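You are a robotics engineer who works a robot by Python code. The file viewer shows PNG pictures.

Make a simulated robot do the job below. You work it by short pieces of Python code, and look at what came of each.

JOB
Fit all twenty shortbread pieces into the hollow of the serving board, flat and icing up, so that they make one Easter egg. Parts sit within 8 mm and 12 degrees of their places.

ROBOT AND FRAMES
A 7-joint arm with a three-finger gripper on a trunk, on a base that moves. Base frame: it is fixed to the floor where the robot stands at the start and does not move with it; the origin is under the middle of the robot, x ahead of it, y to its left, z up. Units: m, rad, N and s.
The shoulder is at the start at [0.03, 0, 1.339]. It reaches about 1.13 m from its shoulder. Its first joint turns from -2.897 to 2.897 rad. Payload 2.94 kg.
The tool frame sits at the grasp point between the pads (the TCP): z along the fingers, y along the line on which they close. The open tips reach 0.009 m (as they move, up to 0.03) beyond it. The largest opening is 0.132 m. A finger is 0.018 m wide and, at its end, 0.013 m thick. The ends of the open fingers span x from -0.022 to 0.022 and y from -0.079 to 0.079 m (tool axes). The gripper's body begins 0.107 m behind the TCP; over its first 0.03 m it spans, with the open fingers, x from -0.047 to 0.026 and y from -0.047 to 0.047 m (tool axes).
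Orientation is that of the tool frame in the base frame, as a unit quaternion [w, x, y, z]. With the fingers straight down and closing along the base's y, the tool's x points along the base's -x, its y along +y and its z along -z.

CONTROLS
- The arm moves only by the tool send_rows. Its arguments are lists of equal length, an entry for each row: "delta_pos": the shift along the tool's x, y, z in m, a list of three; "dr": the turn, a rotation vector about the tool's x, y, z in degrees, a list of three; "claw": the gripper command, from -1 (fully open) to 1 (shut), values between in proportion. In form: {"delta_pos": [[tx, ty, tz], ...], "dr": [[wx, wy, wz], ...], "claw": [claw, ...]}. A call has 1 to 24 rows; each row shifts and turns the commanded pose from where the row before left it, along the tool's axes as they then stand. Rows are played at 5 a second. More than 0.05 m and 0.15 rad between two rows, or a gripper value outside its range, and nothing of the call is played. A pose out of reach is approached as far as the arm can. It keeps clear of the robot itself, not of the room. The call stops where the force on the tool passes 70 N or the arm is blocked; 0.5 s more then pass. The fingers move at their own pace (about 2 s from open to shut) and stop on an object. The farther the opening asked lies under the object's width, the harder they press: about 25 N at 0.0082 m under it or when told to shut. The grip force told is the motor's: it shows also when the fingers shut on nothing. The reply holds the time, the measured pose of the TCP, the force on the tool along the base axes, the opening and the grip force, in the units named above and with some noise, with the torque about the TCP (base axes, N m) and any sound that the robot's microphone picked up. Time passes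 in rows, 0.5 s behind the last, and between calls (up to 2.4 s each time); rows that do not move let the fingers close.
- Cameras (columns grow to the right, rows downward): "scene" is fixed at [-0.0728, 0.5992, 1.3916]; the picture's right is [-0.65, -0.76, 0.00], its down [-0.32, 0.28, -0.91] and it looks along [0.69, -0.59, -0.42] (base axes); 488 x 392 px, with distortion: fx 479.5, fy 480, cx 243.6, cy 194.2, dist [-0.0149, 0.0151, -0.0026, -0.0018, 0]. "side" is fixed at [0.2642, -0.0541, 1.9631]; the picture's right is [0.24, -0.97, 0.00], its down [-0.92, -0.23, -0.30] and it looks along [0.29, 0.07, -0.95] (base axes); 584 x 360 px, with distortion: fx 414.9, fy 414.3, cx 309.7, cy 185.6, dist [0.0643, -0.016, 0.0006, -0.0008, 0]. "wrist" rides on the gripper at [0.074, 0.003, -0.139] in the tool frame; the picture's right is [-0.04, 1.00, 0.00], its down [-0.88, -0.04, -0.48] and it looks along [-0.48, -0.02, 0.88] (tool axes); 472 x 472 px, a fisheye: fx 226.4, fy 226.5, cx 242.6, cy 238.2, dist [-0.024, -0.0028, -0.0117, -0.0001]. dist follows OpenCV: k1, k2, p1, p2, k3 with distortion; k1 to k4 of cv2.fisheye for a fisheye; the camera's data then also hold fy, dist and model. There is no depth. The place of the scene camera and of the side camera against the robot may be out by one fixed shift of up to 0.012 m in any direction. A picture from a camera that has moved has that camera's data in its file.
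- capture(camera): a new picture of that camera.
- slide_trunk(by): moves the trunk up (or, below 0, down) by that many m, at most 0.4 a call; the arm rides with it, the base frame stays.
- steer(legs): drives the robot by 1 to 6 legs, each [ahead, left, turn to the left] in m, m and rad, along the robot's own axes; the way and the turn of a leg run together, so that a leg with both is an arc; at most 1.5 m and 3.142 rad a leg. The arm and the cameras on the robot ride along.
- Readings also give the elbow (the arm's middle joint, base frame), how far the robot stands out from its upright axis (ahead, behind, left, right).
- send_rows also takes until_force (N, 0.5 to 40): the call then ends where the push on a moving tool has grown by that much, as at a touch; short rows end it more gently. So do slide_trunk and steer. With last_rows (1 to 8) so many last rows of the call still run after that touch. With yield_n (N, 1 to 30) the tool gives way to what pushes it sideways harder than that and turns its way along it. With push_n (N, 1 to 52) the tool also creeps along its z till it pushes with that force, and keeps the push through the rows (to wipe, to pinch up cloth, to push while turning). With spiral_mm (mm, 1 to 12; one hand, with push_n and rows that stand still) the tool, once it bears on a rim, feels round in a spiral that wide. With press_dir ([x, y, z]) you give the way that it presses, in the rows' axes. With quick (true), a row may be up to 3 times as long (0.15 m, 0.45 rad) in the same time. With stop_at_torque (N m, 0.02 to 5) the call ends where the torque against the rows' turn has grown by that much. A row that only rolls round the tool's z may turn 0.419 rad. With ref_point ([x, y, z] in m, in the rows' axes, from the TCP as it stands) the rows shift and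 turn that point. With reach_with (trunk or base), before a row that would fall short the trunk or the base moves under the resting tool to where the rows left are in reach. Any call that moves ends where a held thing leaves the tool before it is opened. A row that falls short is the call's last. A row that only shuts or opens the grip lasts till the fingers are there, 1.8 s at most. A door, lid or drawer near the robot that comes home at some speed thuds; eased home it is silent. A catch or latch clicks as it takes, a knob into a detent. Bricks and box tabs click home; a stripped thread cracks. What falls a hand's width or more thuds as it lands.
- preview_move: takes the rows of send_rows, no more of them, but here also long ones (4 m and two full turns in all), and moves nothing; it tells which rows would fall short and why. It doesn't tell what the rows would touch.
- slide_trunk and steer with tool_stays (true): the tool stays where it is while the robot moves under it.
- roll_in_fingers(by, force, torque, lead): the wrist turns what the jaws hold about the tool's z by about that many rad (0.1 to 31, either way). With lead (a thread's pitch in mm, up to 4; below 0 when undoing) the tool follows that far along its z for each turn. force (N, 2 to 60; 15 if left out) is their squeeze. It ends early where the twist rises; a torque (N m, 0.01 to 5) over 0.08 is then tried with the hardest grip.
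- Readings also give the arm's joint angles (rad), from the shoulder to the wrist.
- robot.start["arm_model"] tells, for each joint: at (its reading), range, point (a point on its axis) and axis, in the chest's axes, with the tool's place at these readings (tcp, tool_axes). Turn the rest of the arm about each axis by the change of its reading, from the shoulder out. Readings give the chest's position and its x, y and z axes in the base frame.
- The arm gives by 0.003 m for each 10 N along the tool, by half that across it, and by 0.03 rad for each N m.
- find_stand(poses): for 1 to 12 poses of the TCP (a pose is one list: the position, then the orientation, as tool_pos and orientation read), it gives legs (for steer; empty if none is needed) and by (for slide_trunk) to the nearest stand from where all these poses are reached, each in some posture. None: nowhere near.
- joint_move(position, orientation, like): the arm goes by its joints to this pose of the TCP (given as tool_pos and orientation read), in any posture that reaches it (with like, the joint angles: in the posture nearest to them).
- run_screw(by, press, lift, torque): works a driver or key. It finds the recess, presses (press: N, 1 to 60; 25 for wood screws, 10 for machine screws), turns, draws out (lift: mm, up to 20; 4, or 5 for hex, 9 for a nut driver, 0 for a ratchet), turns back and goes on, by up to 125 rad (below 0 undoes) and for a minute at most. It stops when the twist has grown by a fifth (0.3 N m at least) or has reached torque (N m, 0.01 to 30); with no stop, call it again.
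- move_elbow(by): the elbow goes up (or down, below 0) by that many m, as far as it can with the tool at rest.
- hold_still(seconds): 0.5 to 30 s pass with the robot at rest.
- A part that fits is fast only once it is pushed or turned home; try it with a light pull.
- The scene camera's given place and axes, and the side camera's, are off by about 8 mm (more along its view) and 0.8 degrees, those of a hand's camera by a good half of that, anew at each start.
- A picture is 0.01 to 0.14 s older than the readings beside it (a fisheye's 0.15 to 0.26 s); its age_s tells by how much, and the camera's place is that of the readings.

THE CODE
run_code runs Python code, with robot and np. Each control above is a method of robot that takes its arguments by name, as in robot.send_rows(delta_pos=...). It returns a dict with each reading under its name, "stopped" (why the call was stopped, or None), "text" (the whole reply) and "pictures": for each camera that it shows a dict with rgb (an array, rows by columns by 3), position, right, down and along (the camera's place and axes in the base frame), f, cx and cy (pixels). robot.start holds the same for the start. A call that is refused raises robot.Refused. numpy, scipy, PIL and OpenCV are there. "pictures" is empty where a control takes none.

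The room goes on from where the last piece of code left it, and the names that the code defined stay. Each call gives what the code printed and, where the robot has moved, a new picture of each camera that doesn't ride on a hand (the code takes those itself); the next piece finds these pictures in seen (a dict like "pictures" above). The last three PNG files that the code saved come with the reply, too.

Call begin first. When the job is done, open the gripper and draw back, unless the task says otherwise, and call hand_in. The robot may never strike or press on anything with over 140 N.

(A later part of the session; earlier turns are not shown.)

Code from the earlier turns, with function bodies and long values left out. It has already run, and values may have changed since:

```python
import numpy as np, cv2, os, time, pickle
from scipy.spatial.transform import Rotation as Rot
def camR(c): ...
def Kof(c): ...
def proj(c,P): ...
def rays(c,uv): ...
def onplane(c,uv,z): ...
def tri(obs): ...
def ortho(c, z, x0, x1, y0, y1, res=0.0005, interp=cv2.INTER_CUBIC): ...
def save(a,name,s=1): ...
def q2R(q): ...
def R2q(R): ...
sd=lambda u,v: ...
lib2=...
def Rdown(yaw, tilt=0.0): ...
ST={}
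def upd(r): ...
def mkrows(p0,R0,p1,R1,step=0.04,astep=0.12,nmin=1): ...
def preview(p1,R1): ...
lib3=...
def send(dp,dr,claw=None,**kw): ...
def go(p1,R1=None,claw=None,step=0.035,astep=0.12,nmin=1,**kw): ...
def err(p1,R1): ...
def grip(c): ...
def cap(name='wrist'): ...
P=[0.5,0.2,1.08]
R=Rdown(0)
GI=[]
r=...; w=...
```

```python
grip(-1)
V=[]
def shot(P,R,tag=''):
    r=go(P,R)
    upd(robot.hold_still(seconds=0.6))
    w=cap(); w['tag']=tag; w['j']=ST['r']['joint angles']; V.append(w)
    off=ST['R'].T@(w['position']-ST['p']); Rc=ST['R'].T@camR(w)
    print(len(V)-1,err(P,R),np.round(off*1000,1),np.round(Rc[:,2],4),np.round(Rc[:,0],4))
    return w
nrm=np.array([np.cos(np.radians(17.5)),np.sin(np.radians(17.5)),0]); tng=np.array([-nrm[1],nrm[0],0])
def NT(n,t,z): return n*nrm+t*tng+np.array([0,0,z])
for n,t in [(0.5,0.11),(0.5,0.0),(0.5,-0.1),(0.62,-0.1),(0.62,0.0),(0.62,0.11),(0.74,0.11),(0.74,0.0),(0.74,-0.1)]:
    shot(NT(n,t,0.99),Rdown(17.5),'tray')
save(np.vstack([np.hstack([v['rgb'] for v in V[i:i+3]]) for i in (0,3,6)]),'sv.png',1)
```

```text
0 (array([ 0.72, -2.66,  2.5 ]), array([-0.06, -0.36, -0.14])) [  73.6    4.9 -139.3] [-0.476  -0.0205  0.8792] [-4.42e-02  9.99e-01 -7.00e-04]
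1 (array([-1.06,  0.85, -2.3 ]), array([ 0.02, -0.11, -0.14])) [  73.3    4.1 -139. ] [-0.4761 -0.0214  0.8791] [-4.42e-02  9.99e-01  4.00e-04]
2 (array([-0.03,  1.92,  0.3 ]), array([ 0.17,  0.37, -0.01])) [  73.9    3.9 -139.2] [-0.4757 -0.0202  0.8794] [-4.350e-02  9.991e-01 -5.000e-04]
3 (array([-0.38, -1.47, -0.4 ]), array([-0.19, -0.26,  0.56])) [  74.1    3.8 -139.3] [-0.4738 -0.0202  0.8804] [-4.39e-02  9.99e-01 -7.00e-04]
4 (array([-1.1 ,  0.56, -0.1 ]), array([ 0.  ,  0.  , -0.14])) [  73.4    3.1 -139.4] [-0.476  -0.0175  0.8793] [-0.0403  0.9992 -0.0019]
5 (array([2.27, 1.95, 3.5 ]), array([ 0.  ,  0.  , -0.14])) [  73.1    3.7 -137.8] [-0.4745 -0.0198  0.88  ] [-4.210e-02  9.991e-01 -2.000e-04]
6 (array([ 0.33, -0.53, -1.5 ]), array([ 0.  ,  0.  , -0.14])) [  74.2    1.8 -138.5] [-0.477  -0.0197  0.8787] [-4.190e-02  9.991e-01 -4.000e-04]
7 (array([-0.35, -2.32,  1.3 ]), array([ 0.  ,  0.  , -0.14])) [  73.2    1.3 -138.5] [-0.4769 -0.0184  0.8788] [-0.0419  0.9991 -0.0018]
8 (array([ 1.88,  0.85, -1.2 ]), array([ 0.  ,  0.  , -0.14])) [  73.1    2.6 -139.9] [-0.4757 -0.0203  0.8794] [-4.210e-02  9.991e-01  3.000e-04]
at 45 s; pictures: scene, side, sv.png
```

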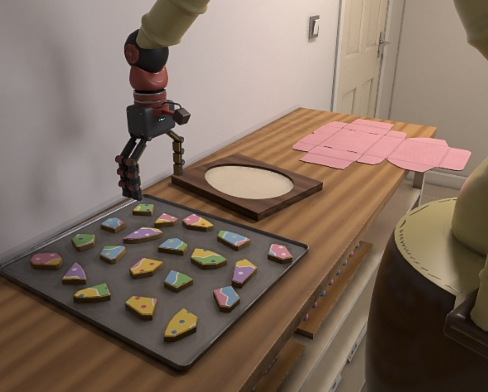

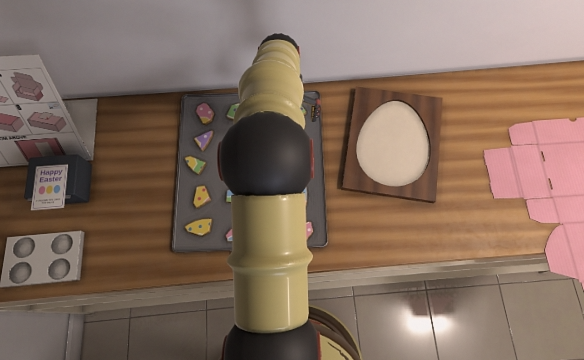

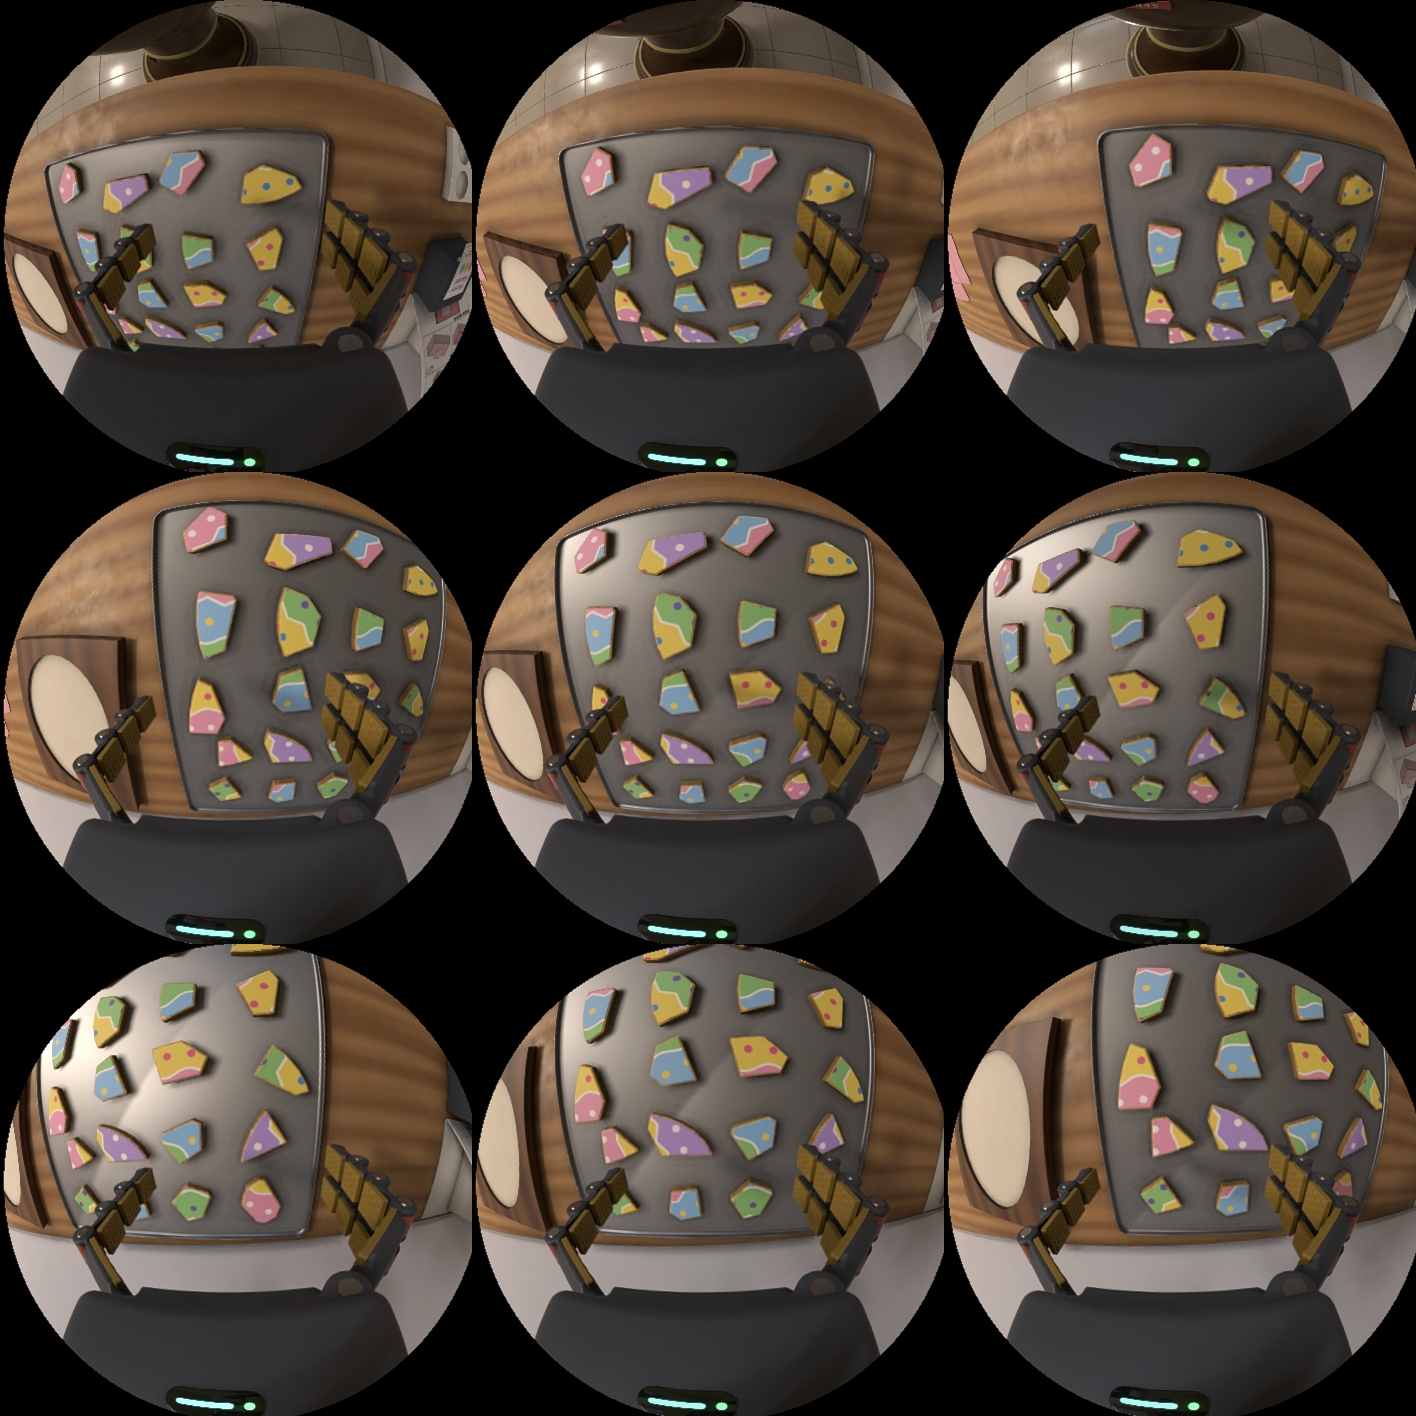

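```python
shot(NT(0.62,0.0,1.0),Rdown(17.5),'tray')
for yaw,n,t,z in [(60,0.62,0.02,0.97),(105,0.62,0.05,0.97),(150,0.6,0.02,0.97),(105,0.55,0.0,1.04),(-25,0.66,-0.03,0.97),(-72,0.62,-0.06,0.97),(-120,0.6,-0.04,0.97),(-72,0.7,0.0,1.03)]:
    shot(NT(n,t,z),Rdown(yaw),'tray')
for yaw,x,y,z in [(-40,0.70,-0.12,1.0),(0,0.74,-0.16,1.0),(0,0.80,-0.16,0.97),(45,0.78,-0.16,0.98),(90,0.76,-0.12,0.98),(-45,0.79,-0.19,0.98),(-90,0.76,-0.2,0.98),(0,0.70,-0.16,0.97)]:
    shot([x,y,z],Rdown(yaw),'board')
pickle.dump(V,open('V.pkl','wb'))
save(np.vstack([np.hstack([v['rgb'] for v in V[i:i+3]]) for i in (9,12,15)]),'sv.png',1)
save(np.vstack([np.hstack([v['rgb'] for v in V[i:i+4]]) for i in (18,22)]),'sb.png',1)
```

```text
9 (array([ 0.3 , -0.74, -0.5 ]), array([-0.02,  0.11,  0.45])) [  75.     3.4 -139.1] [-0.4756 -0.0208  0.8794] [-4.47e-02  9.99e-01 -6.00e-04]
10 (array([-2.59, -0.21, -0.5 ]), array([-0.11,  0.2 ,  0.  ])) [  72.     3.5 -139.6] [-0.4765 -0.0201  0.879 ] [-0.0447  0.999  -0.0013]
11 (array([1.63, 1.48, 1.3 ]), array([ 0.34, -0.12, -0.14])) [  73.1    4.6 -139.4] [-0.4751 -0.0205  0.8797] [-0.045  0.999 -0.001]
12 (array([-1.22,  0.2 , -0.2 ]), array([ 0.11, -0.03, -0.13])) [  75.8    3.2 -140.2] [-0.4751 -0.017   0.8798] [-0.0425  0.9991 -0.0036]
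13 (array([ 1.16, -1.59,  0.  ]), array([-0.35, -0.45,  0.53])) [  74.1    4.  -138.3] [-0.4762 -0.0202  0.8791] [-0.0444  0.999  -0.0011]
14 (array([-0.47, -1.75, -1.7 ]), array([-0.01,  0.47, -0.29])) [  73.9    4.2 -140.2] [-0.4736 -0.0211  0.8805] [-0.0423  0.9991  0.0012]
15 (array([ 0.75,  1.19, -1.4 ]), array([ 0.  ,  0.  , -0.02])) [  74.8    2.9 -140.1] [-0.4747 -0.0199  0.8799] [-0.042   0.9991 -0.    ]
16 (array([-2.36,  1.93,  1.6 ]), array([-0.14, -0.21,  0.36])) [  73.8    3.6 -139.9] [-0.4748 -0.0243  0.8798] [-0.045   0.999   0.0033]
17 (array([ 1.3 , -0.99, -0.2 ]), array([ 0.07,  0.09, -0.59])) [  72.1    2.1 -140.5] [-0.4748 -0.0191  0.8799] [-4.170e-02  9.991e-01 -9.000e-04]
18 (array([ 3. ,  0.1, -1.3]), array([-0.11,  0.04,  0.38])) [  74.     3.9 -138.6] [-0.4741 -0.0208  0.8802] [-4.290e-02  9.991e-01  5.000e-04]
19 (array([ 0.9, -0.8, -1.1]), array([ 0.46,  0.11, -0.34])) [  74.7    3.7 -138.8] [-0.4771 -0.0217  0.8786] [-0.0433  0.9991  0.0011]
20 (array([-1.1,  0.5, -1.2]), array([-0.11, -0.23,  0.11])) [  74.8    3.1 -140.6] [-0.4764 -0.0192  0.879 ] [-4.100e-02  9.992e-01 -4.000e-04]
21 (array([-1.8,  0.4,  2.6]), array([0.21, 0.09, 0.18])) [  73.5    3.  -138. ] [-0.4769 -0.0212  0.8787] [-0.0444  0.999  -0.    ]
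22 (array([ 1.4,  0.7, -1.1]), array([-0.49,  0.  , -0.24])) [  73.9    3.6 -138.7] [-0.478  -0.0199  0.8781] [-4.180e-02  9.991e-01 -1.000e-04]
23 (array([-0.3, -1.3, -0.6]), array([0.41, 0.08, 0.23])) [  72.7    1.9 -140.3] [-0.4763 -0.0228  0.879 ] [-0.045   0.999   0.0016]
24 (array([ 1.1, -0.6, -0.1]), array([ 0.24, -0.08, -0.  ])) [  74.8    2.6 -139.9] [-0.4764 -0.0212  0.879 ] [-0.0411  0.9992  0.0018]
25 (array([0. , 0.9, 2. ]), array([-0.46,  0.  , -0.11])) [  75.     3.4 -138.3] [-0.4767 -0.0191  0.8788] [-0.0425  0.9991 -0.0014]
at 95 s; pictures: scene, side, sv.png, sb.png
```

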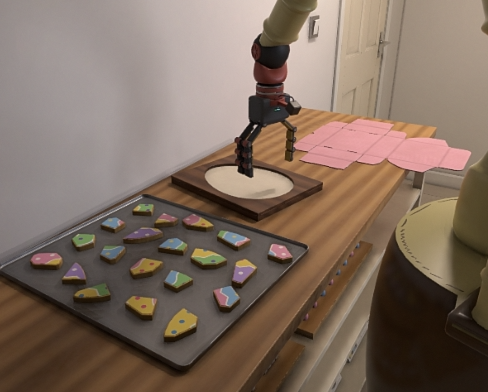

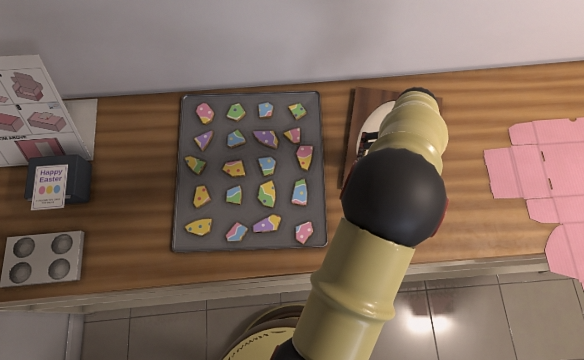

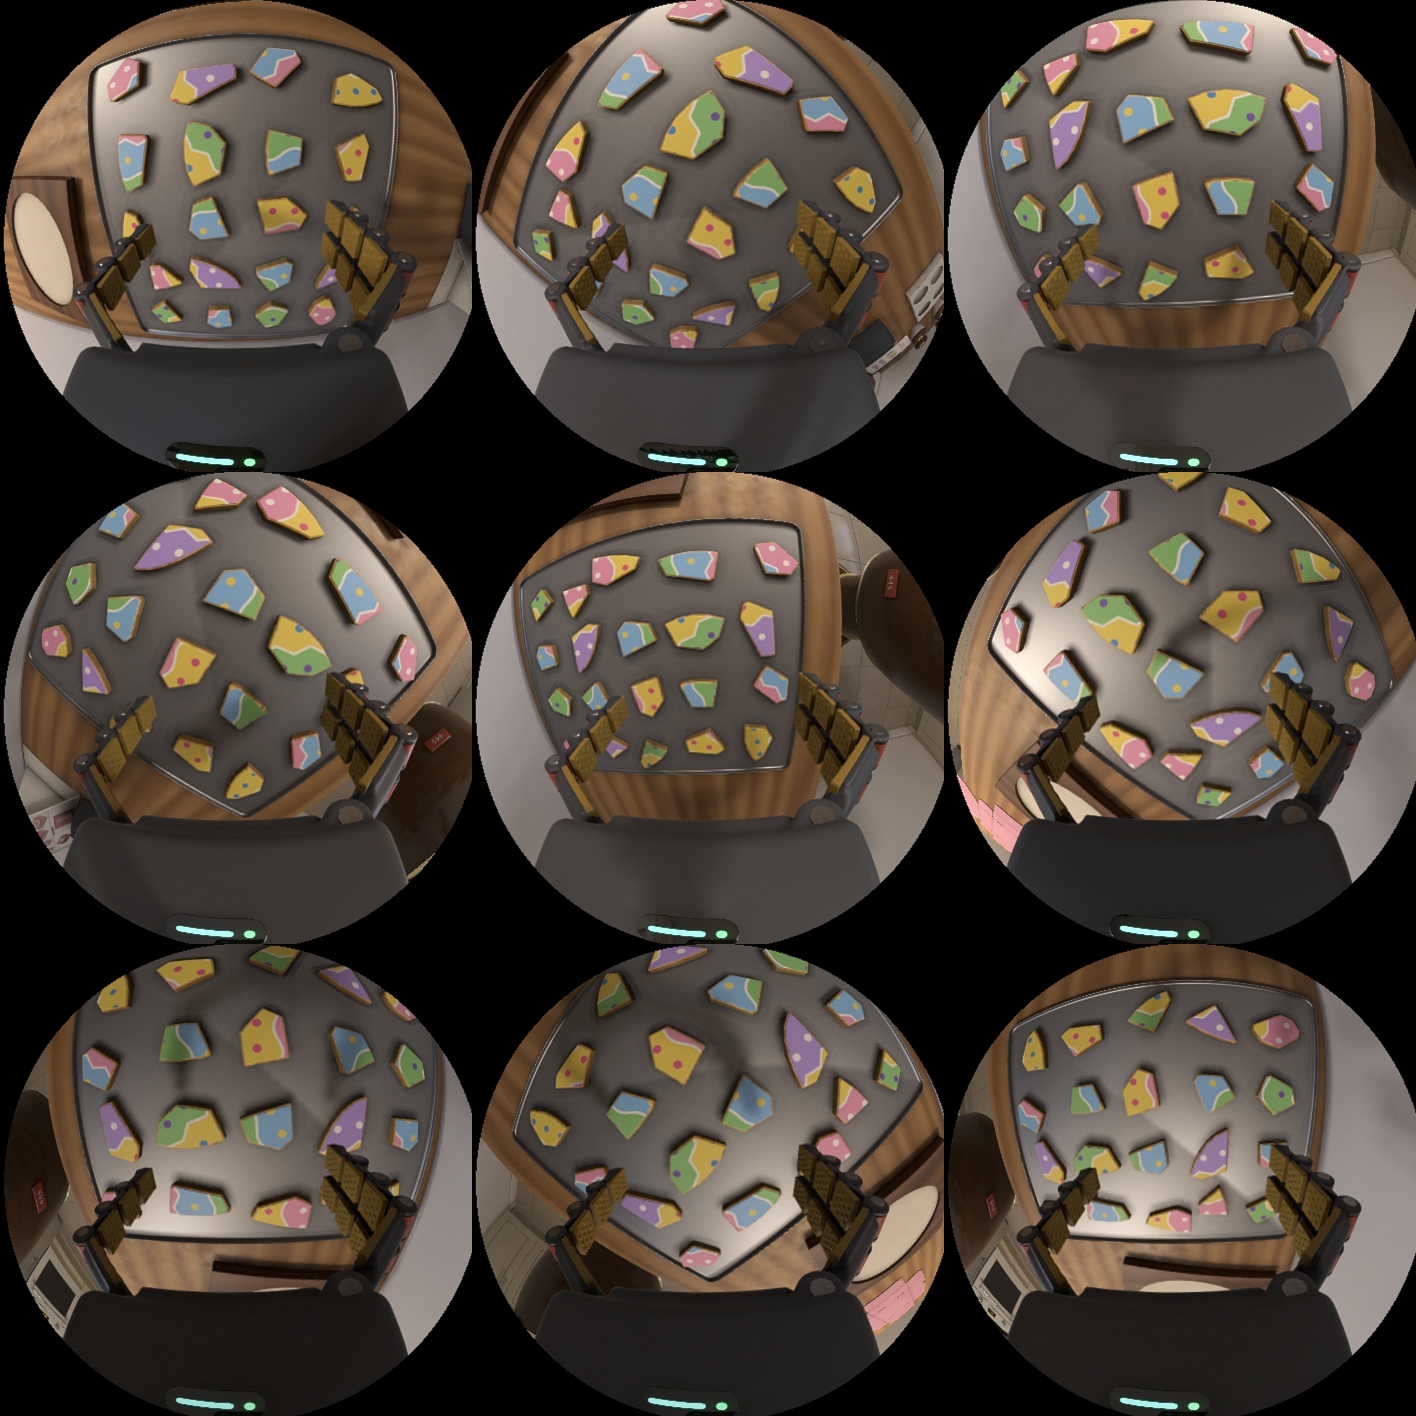

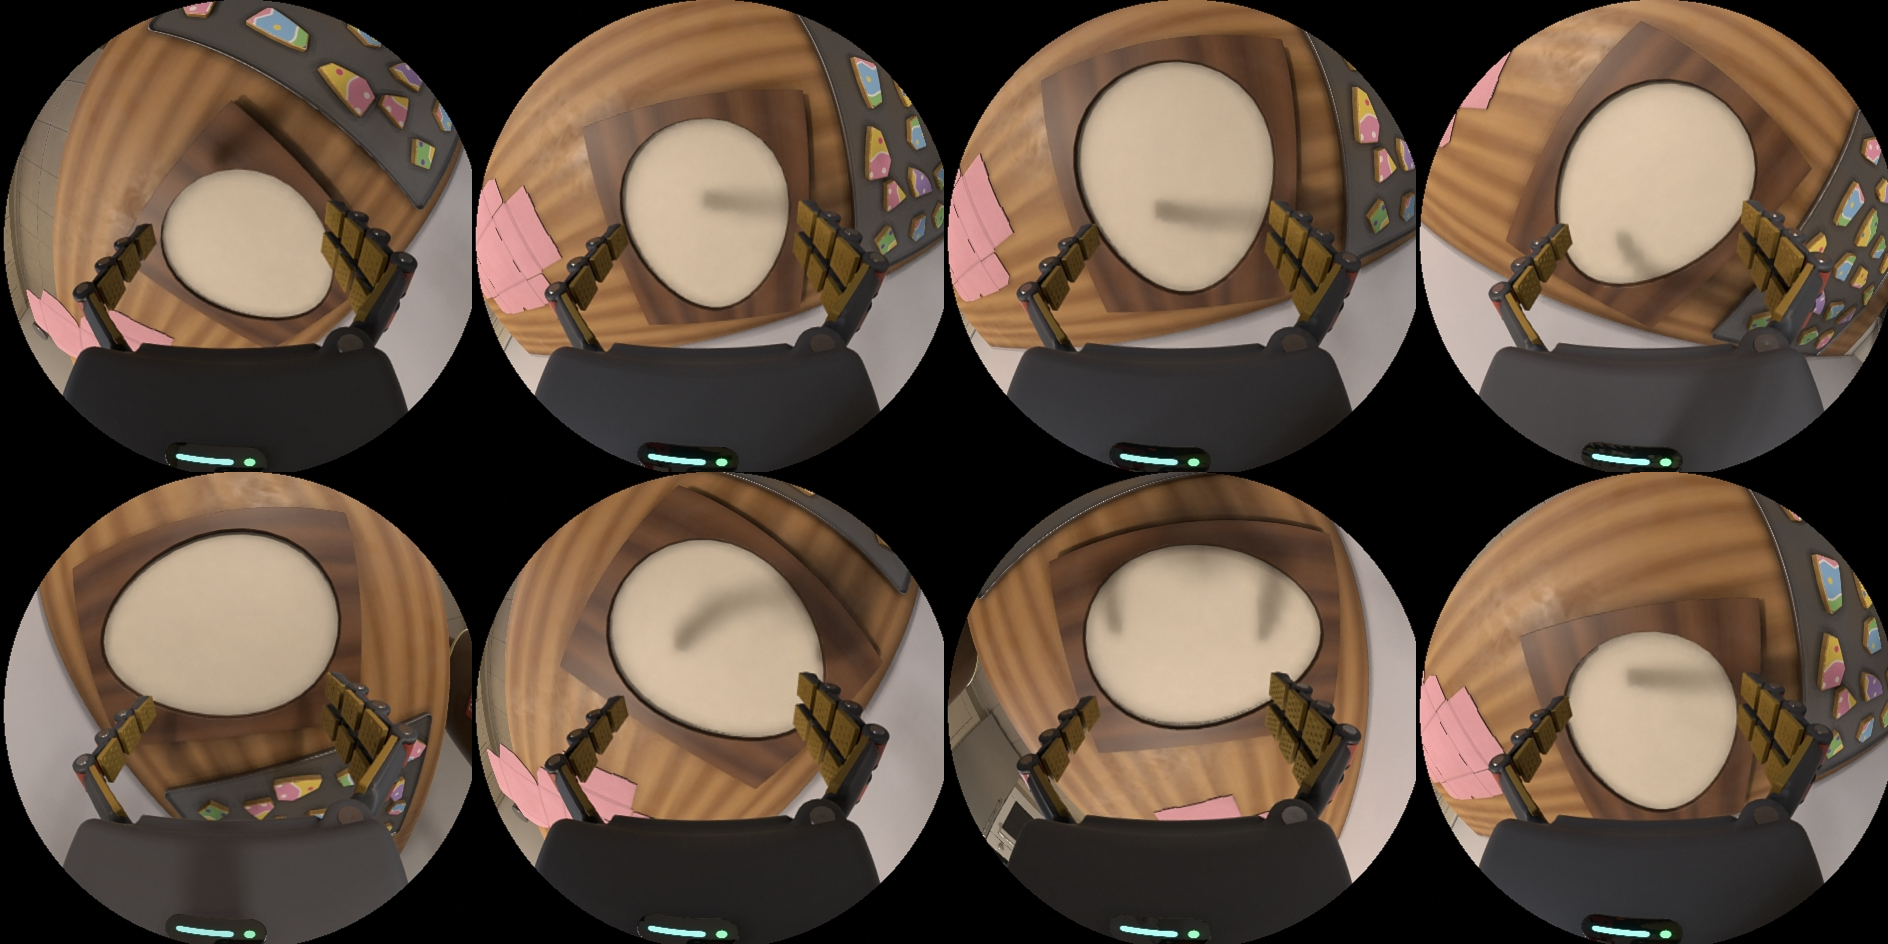

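```python
# mask of the open hand
HM=np.zeros((472,472),np.uint8)
cv2.circle(HM,(236,236),228,255,-1)
cv2.fillPoly(HM,[np.array([(158,218),(160,245),(125,305),(118,318),(135,338),(320,336),(345,325),(317,262),(317,195),(342,195),(392,225),(424,255),(412,295),(385,340),(472,420),(472,472),(0,472),(0,400),(70,345),(92,340),(68,292),(90,255),(112,232),(140,219)],np.int32)],0)
save(np.hstack([V[22]['rgb']*(0.5+0.5*(HM[...,None]>0)),V[15]['rgb']*(0.5+0.5*(HM[...,None]>0))]),'m.png',1.5)
X0,X1,Y0,Y1=0.36,0.86,-0.04,0.44
def orthom(c,z,x0,x1,y0,y1,res,mask=HM):
    xs=x1-(np.arange(int(round((x1-x0)/res)))+0.5)*res; ys=y1-(np.arange(int(round((y1-y0)/res)))+0.5)*res
    X,Y=np.meshgrid(xs,ys,indexing='ij'); P=np.stack([X,Y,np.full_like(X,z)],-1)
    uv=proj(c,P).astype(np.float32)
    im=cv2.remap(c['rgb'],uv[...,0],uv[...,1],cv2.INTER_CUBIC)
    m=cv2.remap(mask,uv[...,0],uv[...,1],cv2.INTER_NEAREST)>0
    D=P-c['position']; d=np.linalg.norm(D,axis=-1); w=(-D[...,2]/d)/d**2
    return im,m,w
outs=[]
for z in [0.895,0.905,0.915]:
    acc=0;ws=0
    for v in V[:18]:
        im,m,w=orthom(v,z,X0,X1,Y0,Y1,0.0008); w=(w**2*m)[...,None]; acc=acc+im*w; ws=ws+w
    outs.append(acc/ws)
save(np.hstack(outs),'o.png')
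```

```text
at 95 s; pictures: m.png, o.png
```

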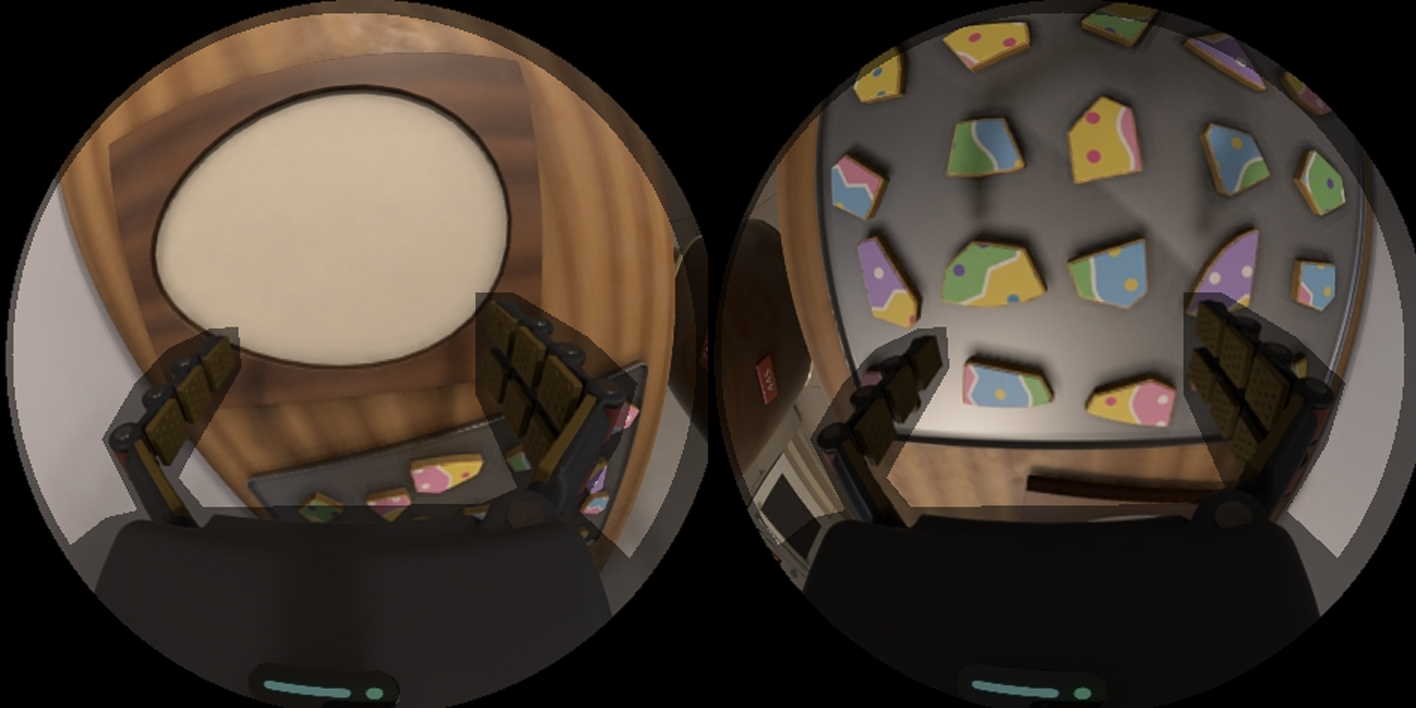

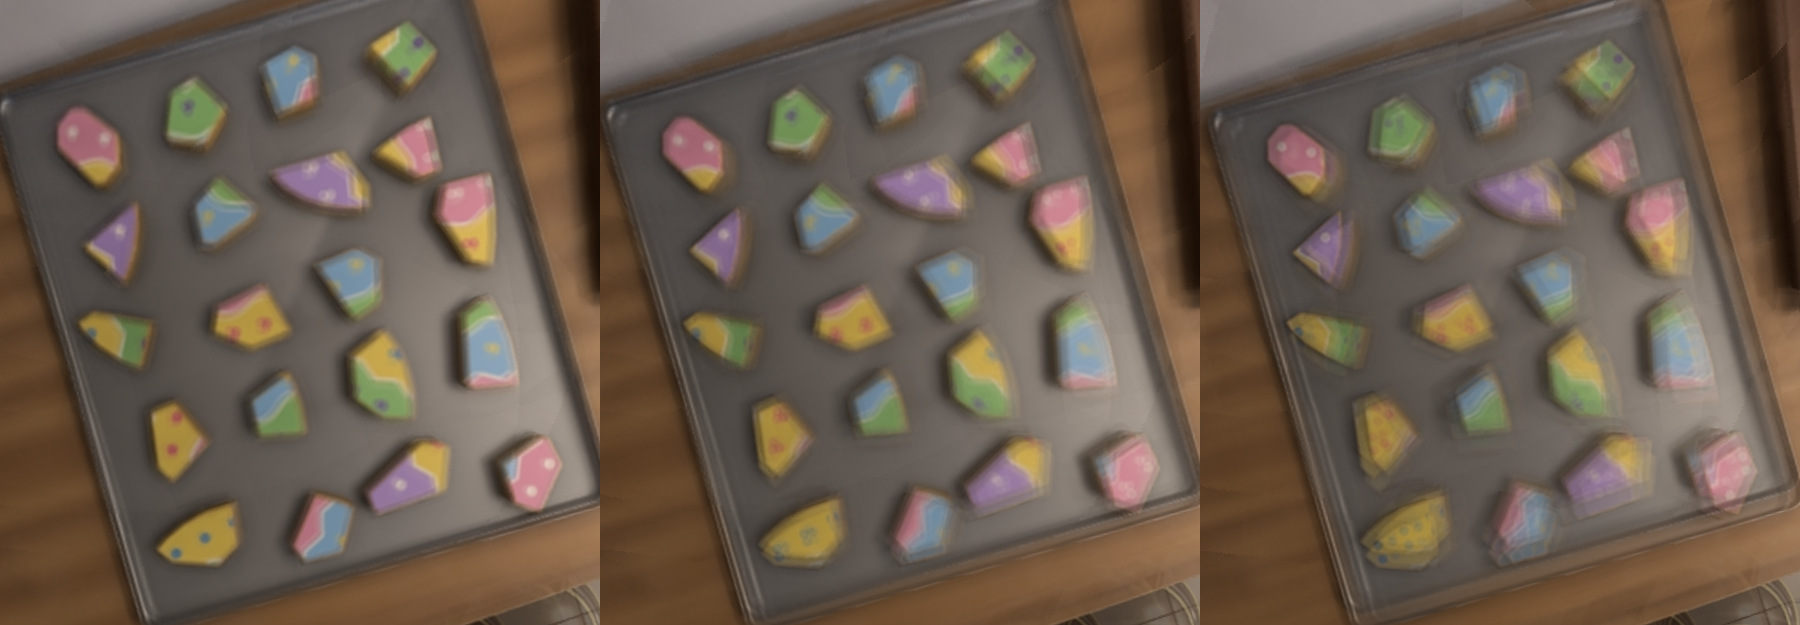

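```python
from scipy.optimize import least_squares
dpx=[(72,132),(104,140),(188,106),(293,61),(417,43),(120,231),(208,218),(316,168),(327,194),(458,193),(470,243),(356,265),(234,332),(265,324),(396,354),(381,405),(493,348),(177,417),(172,450),(401,485),(549,464),(531,491),(205,538),(177,553)]
DOT=np.array([[X1-(r+.5)*0.0008,Y1-(c+.5)*0.0008,0.895] for c,r in dpx])
def finddot(c,P,srch=0.007,mask=HM):
    res=0.00025; h=0.016
    im,m,w=orthom(c,P[2],P[0]-h,P[0]+h,P[1]-h,P[1]+h,res,mask)
    if m.mean()<0.97: return None
    D=P-c['position']; d=np.linalg.norm(D)
    if -D[2]/d<0.62: return None
    f=im.astype(np.float32); n=im.shape[0]
    yy,xx=np.mgrid[-28:29,-28:29]; rr=np.hypot(xx,yy)*res
    kd=(rr<0.003).astype(np.float32); kd/=kd.sum(); kr=((rr>0.005)&(rr<0.0062)).astype(np.float32); kr/=kr.sum()
    md=cv2.filter2D(f,-1,kd); mr=cv2.filter2D(f,-1,kr)
    vd=(cv2.filter2D(f*f,-1,kd)-md**2).sum(-1); vr=(cv2.filter2D(f*f,-1,kr)-mr**2).sum(-1)
    sc=np.linalg.norm(md-mr,axis=-1)/np.sqrt(vd+vr+60)
    Y,X=np.mgrid[:n,:n]; sc[np.hypot(X-(n-1)/2,Y-(n-1)/2)*res>srch]=0
    i,j=np.unravel_index(sc.argmax(),sc.shape); s=sc[i,j]
    if s<2.0: return None
    a=md[i,j]; b=mr[i,j]; al=np.clip(((f-b)@(a-b))/((a-b)@(a-b)),0.15,0.85)-0.15
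    ci,cj=float(i),float(j)
    for k in range(4):
        ww=al*(np.hypot(X-cj,Y-ci)*res<0.0054); ci=(ww*Y).sum()/ww.sum(); cj=(ww*X).sum()/ww.sum()
    Q=np.array([P[0]+h-(ci+.5)*res,P[1]+h-(cj+.5)*res,P[2]])
    return proj(c,Q),s
OBS=[]
for i,v in enumerate(V):
    for k,P in enumerate(DOT):
        o=finddot(v,P)
        if o is not None: OBS.append((i,k,o[0]))
print(len(OBS),np.bincount([o[0] for o in OBS]),np.bincount([o[1] for o in OBS]))
Rc0=Rot.from_matrix(np.array([v['tR'].T@camR(v) for v in V])).mean().as_matrix()
tc0=np.mean([v['tR'].T@(v['position']-v['tp']) for v in V],0); print(Rc0,tc0)
def withpose(v,R,p):
    c=dict(v); c['position']=p; c['right'],c['down'],c['along']=R[:,0],R[:,1],R[:,2]; return c
def corr(v,h,mode='cam'):
    if mode=='cam': R=camR(v); p=np.array(v['position'])
    else: R=v['tR']@Rc0; p=v['tp']+v['tR']@tc0
    return withpose(v,R@Rot.from_rotvec(h[3:6]).as_matrix(),p+R@h[:3])
oi=np.array([o[0] for o in OBS]); ok=np.array([o[1] for o in OBS]); ou=np.array([o[2] for o in OBS])
def resf(x,mode):
    h=x[:6]; P=np.c_[x[7:].reshape(-1,2),np.full(len(DOT),x[6])]
    out=np.zeros((len(OBS),2))
    for i in set(oi):
        s=oi==i; out[s]=proj(corr(V[i],h,mode),P[ok[s]])-ou[s]
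    return out.ravel()
for mode in ['tool','cam']:
    x0=np.r_[np.zeros(6),0.895,DOT[:,:2].ravel()]
    s=least_squares(resf,x0,args=(mode,),loss='soft_l1',f_scale=0.5,x_scale=0.001)
    e=np.linalg.norm(s.fun.reshape(-1,2),axis=1)
    print(mode,s.x[:3]*1000,np.degrees(s.x[3:6]),s.x[6],np.median(e),np.percentile(e,90),e.max())
    print([round(float(np.median(e[oi==i])),2) for i in sorted(set(oi))])
```

```text
281 [10 10 10 15 18 16 15 15 14 18 12 15 19 19 18 13 15 18  4  2  1  0  2  0
  0  2] [ 5  7 10  8  4  7 11 12 12 16 18 17 16 16  8 15 16 14 13 14 10 10 11 11]
[[-4.30259425e-02 -8.78517413e-01 -4.75768771e-01]
 [ 9.99073925e-01 -3.79522000e-02 -2.02712520e-02]
 [-2.47823643e-04 -4.76200363e-01  8.79336769e-01]] [ 0.0738539   0.00331495 -0.13928587]
tool [  4.56635272  16.66432798 -30.94758917] [ 0.28185981 -0.09533596 -0.23741827] 0.9276778765869959 0.5578860021324695 1.0187367347943923 1.9114564220550134
[0.42, 0.5, 0.37, 0.38, 0.56, 0.47, 0.24, 0.61, 0.62, 1.37, 0.71, 0.66, 0.64, 0.29, 0.81, 0.7, 0.46, 0.79, 0.24, 0.15, 0.2, 0.52, 1.1]
cam [ 5.03592909 -2.54477822  4.47756061] [ 0.26804578 -0.29526975 -0.05335321] 0.8875638950414384 0.6071157751793473 1.1094662401529325 1.5176510974751425
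[0.33, 0.18, 0.39, 0.55, 0.4, 0.76, 0.5, 0.79, 0.34, 1.1, 0.99, 0.74, 1.06, 0.74, 0.46, 0.45, 1.02, 0.46, 0.58, 0.51, 0.73, 0.59, 0.78]
at 95 s; pictures: none, as the robot has not moved
```

```python
from scipy.sparse import lil_matrix
def meanpose(v):
    # average of the two reported poses, as a camera pose (nominal mount)
    R1=camR(v); p1=np.array(v['position']); R2=v['tR']@Rc0; p2=v['tp']+v['tR']@tc0
    R=R1@Rot.from_rotvec(0.5*Rot.from_matrix(R1.T@R2).as_rotvec()).as_matrix()
    return R,(p1+p2)/2
def BA(V,OBS,DOT,h0,z0,fixz=True,sp=0.0006,sr=np.radians(0.12),su=0.15):
    oi=np.array([o[0] for o in OBS]); ok=np.array([o[1] for o in OBS]); ou=np.array([o[2] for o in OBS])
    ids=sorted(set(oi)); nd=len(DOT); MP={i:meanpose(V[i]) for i in ids}
    def cams(x):
        h=x[:6]; E=x[7+2*nd:].reshape(-1,6); C={}
        for a,i in enumerate(ids):
            R,p=MP[i]; R2=Rot.from_rotvec(E[a,3:]).as_matrix()@R
            C[i]=withpose(V[i],R2@Rot.from_rotvec(h[3:6]).as_matrix(),p+E[a,:3]+R2@h[:3])
        return C,E
    def f(x):
        C,E=cams(x); P=np.c_[x[7:7+2*nd].reshape(-1,2),np.full(nd,x[6])]
        out=np.zeros((len(OBS),2))
        for i in ids:
            s=oi==i; out[s]=proj(C[i],P[ok[s]])-ou[s]
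        return np.r_[out.ravel()/su,(E[:,:3]/sp).ravel(),(E[:,3:]/sr).ravel(),x[:3]/0.004,x[3:6]/0.008]
    x0=np.r_[h0,z0,DOT[:,:2].ravel(),np.zeros(6*len(ids))]
    s=least_squares(f,x0,loss='soft_l1',f_scale=2,x_scale=0.001)
    C,E=cams(s.x); e=np.linalg.norm(s.fun[:2*len(OBS)].reshape(-1,2),axis=1)*su
    cov=np.linalg.inv(s.jac.T@s.jac); 
    print('h',s.x[:3]*1000,np.degrees(s.x[3:6]),'z',s.x[6],'err',np.median(e),np.percentile(e,90),e.max())
    print('sd',np.sqrt(np.diag(cov))[:3]*1000,np.degrees(np.sqrt(np.diag(cov))[3:6]),np.sqrt(cov[6,6])*1000)
    return s.x[:6],np.c_[s.x[7:7+2*nd].reshape(-1,2),np.full(nd,s.x[6])],C,E,ids
H,DOT2,CV,E,ids=BA(V,OBS,DOT,np.zeros(6),0.895)
print(E[:18,:3].std(0)*1000,np.degrees(E[:18,3:].std(0)))
for mode in ['cam','tool']:
    d=[];a=[]
    for i in range(18):
        c=corr(V[i],H,mode); d.append(c['position']-CV[i]['position']); a.append(Rot.from_matrix(camR(c)@camR(CV[i]).T).as_rotvec())
    print(mode,np.std(d,0)*1000,np.degrees(np.std(a,0)))
def pnp(c0,P,uv,sp=0.002,sr=0.006,su=0.15):
    R0=camR(c0); p0=np.array(c0['position'])
    mk=lambda x:withpose(c0,Rot.from_rotvec(x[3:]).as_matrix()@R0,p0+x[:3])
    s=least_squares(lambda x:np.r_[(proj(mk(x),P)-uv).ravel()/su,x[:3]/sp,x[3:]/sr],np.zeros(6),loss='soft_l1',f_scale=2,x_scale=0.001)
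    return mk(s.x),np.median(np.linalg.norm(s.fun[:-6].reshape(-1,2),axis=1))*su
circ=np.zeros((472,472),np.uint8); cv2.circle(circ,(236,236),228,255,-1)
for g in GI:
    c=corr(g[2],H); P=[];U=[]
    for k,Q in enumerate(DOT2):
        o=finddot(c,Q,0.003,circ)
        if o is not None: P.append(Q);U.append(o[0])
    print(len(P),np.round(proj(c,DOT2[[19,22,23]]).ravel(),2), [np.round(finddot(c,DOT2[k],0.004,circ)[0],2) for k in (19,22,23)],g[2]['tp'],g[2]['position'])
```

```text
h [4.70358051 0.13411811 0.45344037] [ 0.37814474 -0.15826388 -0.1769624 ] z 0.8922630385544509 err 0.0857261133540923 0.16324545315444053 0.5448546959672217
sd [0.1963185  1.90156232 3.50418049] [0.03403323 0.04193653 0.05515806] 3.9955372816972257
[0.34477116 0.43101439 0.41118729] [0.04618265 0.04513981 0.0292575 ]
cam [0.50287367 0.73360772 0.49493307] [0.06519766 0.04590759 0.04379243]
tool [0.54439476 0.60781838 0.58844109] [0.05151121 0.06235963 0.05394061]
21 [186.37 162.63 293.9  129.3  309.25 121.71] [array([186.02, 162.73]), array([293.83, 129.28]), array([309.29, 121.82])] [0.4978 0.1992 1.0791] [0.4253 0.2031 1.2189]
17 [186.92 163.49 294.66 130.14 310.02 122.53] [array([186.44, 162.77]), array([294.24, 129.54]), array([309.61, 122.01])] [0.4976 0.1996 1.0791] [0.4247 0.2028 1.2181]
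17 [187.01 163.46 294.89 130.11 310.27 122.49] [array([186.52, 162.73]), array([294.42, 129.51]), array([309.85, 121.94])] [0.4979 0.1995 1.0786] [0.4251 0.2029 1.2177]
14 [187.42 162.38 295.14 129.22 310.48 121.65] [array([187.01, 162.92]), array([294.78, 129.7 ]), array([310.13, 122.18])] [0.4977 0.1991 1.0789] [0.4266 0.2023 1.2186]
15 [186.93 162.55 294.49 129.22 309.83 121.63] [array([186.88, 162.62]), array([294.6 , 129.47]), array([309.97, 121.92])] [0.4986 0.1995 1.0801] [0.4268 0.2035 1.2189]
16 [186.44 162.52 294.2  129.12 309.56 121.52] [array([186.36, 162.41]), array([294.32, 129.02]), array([309.76, 121.48])] [0.4987 0.1999 1.0777] [0.4249 0.2023 1.2182]
at 95 s; pictures: none, as the robot has not moved
```

```python
ZT=DOT2[0,2]
def fuse(cams,z,x0,x1,y0,y1,res,pw=4,mask=HM):
    acc=0;ws=1e-12
    for c in cams:
        im,m,w=orthom(c,z,x0,x1,y0,y1,res,c.get('mask',mask)); m=cv2.GaussianBlur(cv2.erode(m.astype(np.uint8),np.ones((5,5))).astype(np.float32),(5,5),0)
        w=((w/20)**pw*m)[...,None]; acc=acc+im*w; ws=ws+w
    return acc/ws
M=fuse([CV[i] for i in range(18)],ZT,X0,X1,Y0,Y1,0.0004)
save(M*1.15,'o.png')
```

```text
at 95 s; pictures: o.png
```

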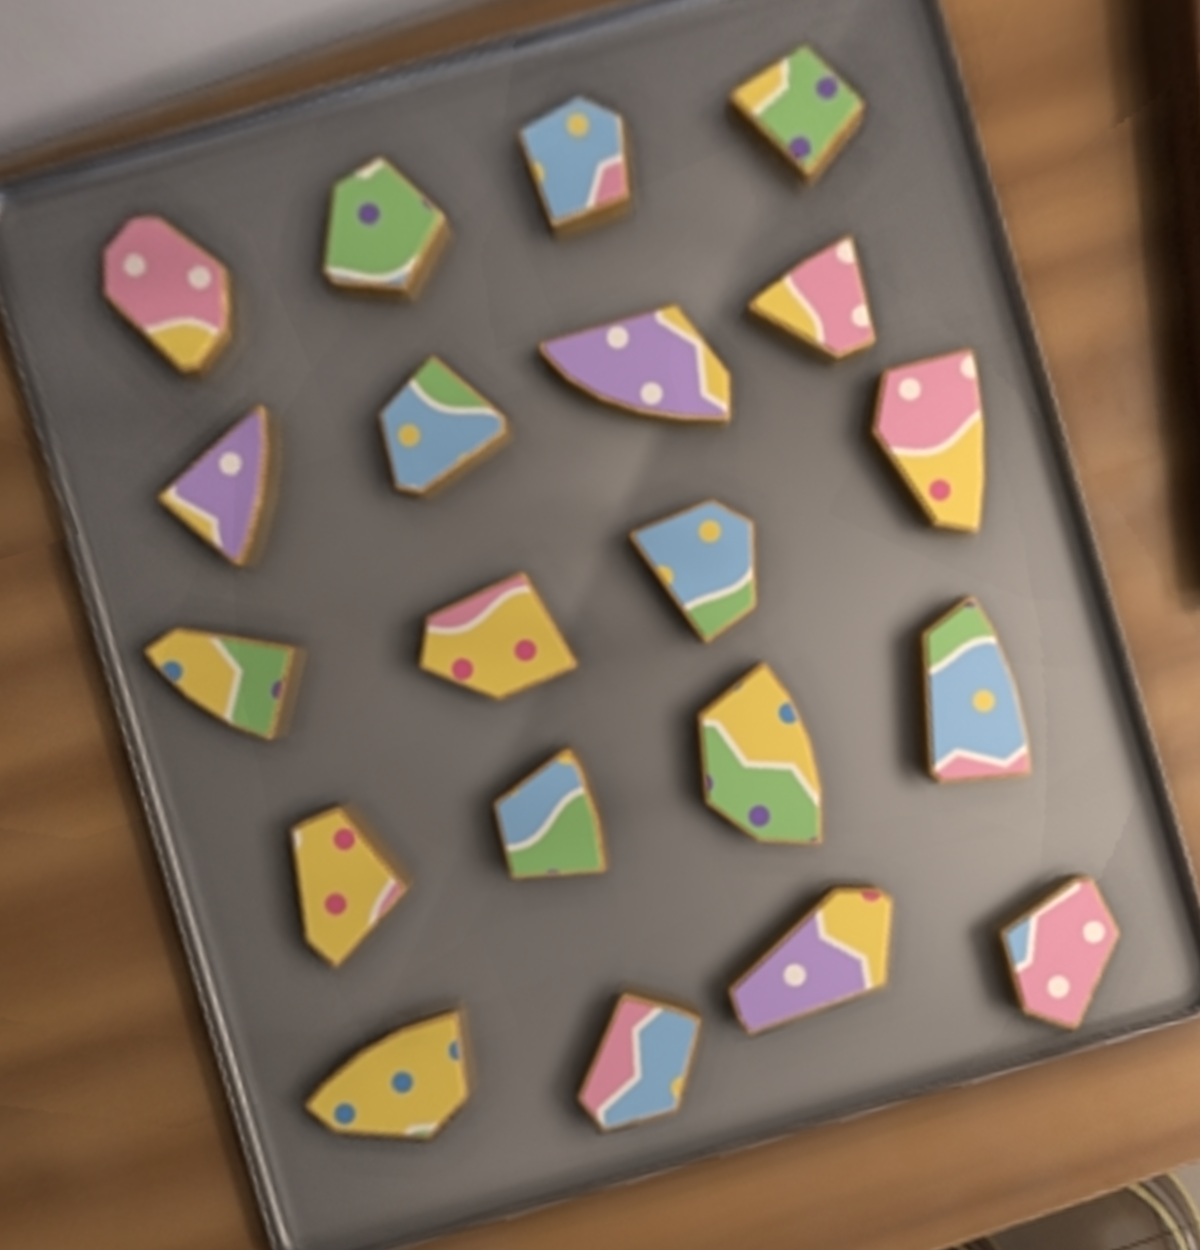

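```python
for i in range(len(V)):
    if i not in CV:
        R,p=meanpose(V[i]); CV[i]=corr(withpose(V[i],R,p),H)
outs=[]
for z in [0.870,0.878,0.886]:
    M=fuse([CV[i] for i in (6,7,8,17,13,19,20,21,22,24)],z,0.7,1.05,-0.35,0.5,0.001,pw=1); outs.append(M)
o=np.vstack(outs).clip(0,255).astype(np.uint8).copy()
for k in range(3):
    for n in (0.88,0.90):
        a=NT(n,-0.8,0);b=NT(n,0.4,0)
        cv2.line(o,(int((0.5-a[1])*1000),int((1.05-a[0])*1000)+350*k),(int((0.5-b[1])*1000),int((1.05-b[0])*1000)+350*k),(0,255,0),1)
save(o,'o.png',1.3)
outs=[]
for z in [0.888,0.894,0.900]:
    outs.append(fuse([CV[i] for i in range(18,26)],z,0.58,0.96,-0.32,0.0,0.0006,pw=1))
save(np.hstack(outs)*1.3,'b.png')
```

```text
at 95 s; pictures: o.png, b.png
```

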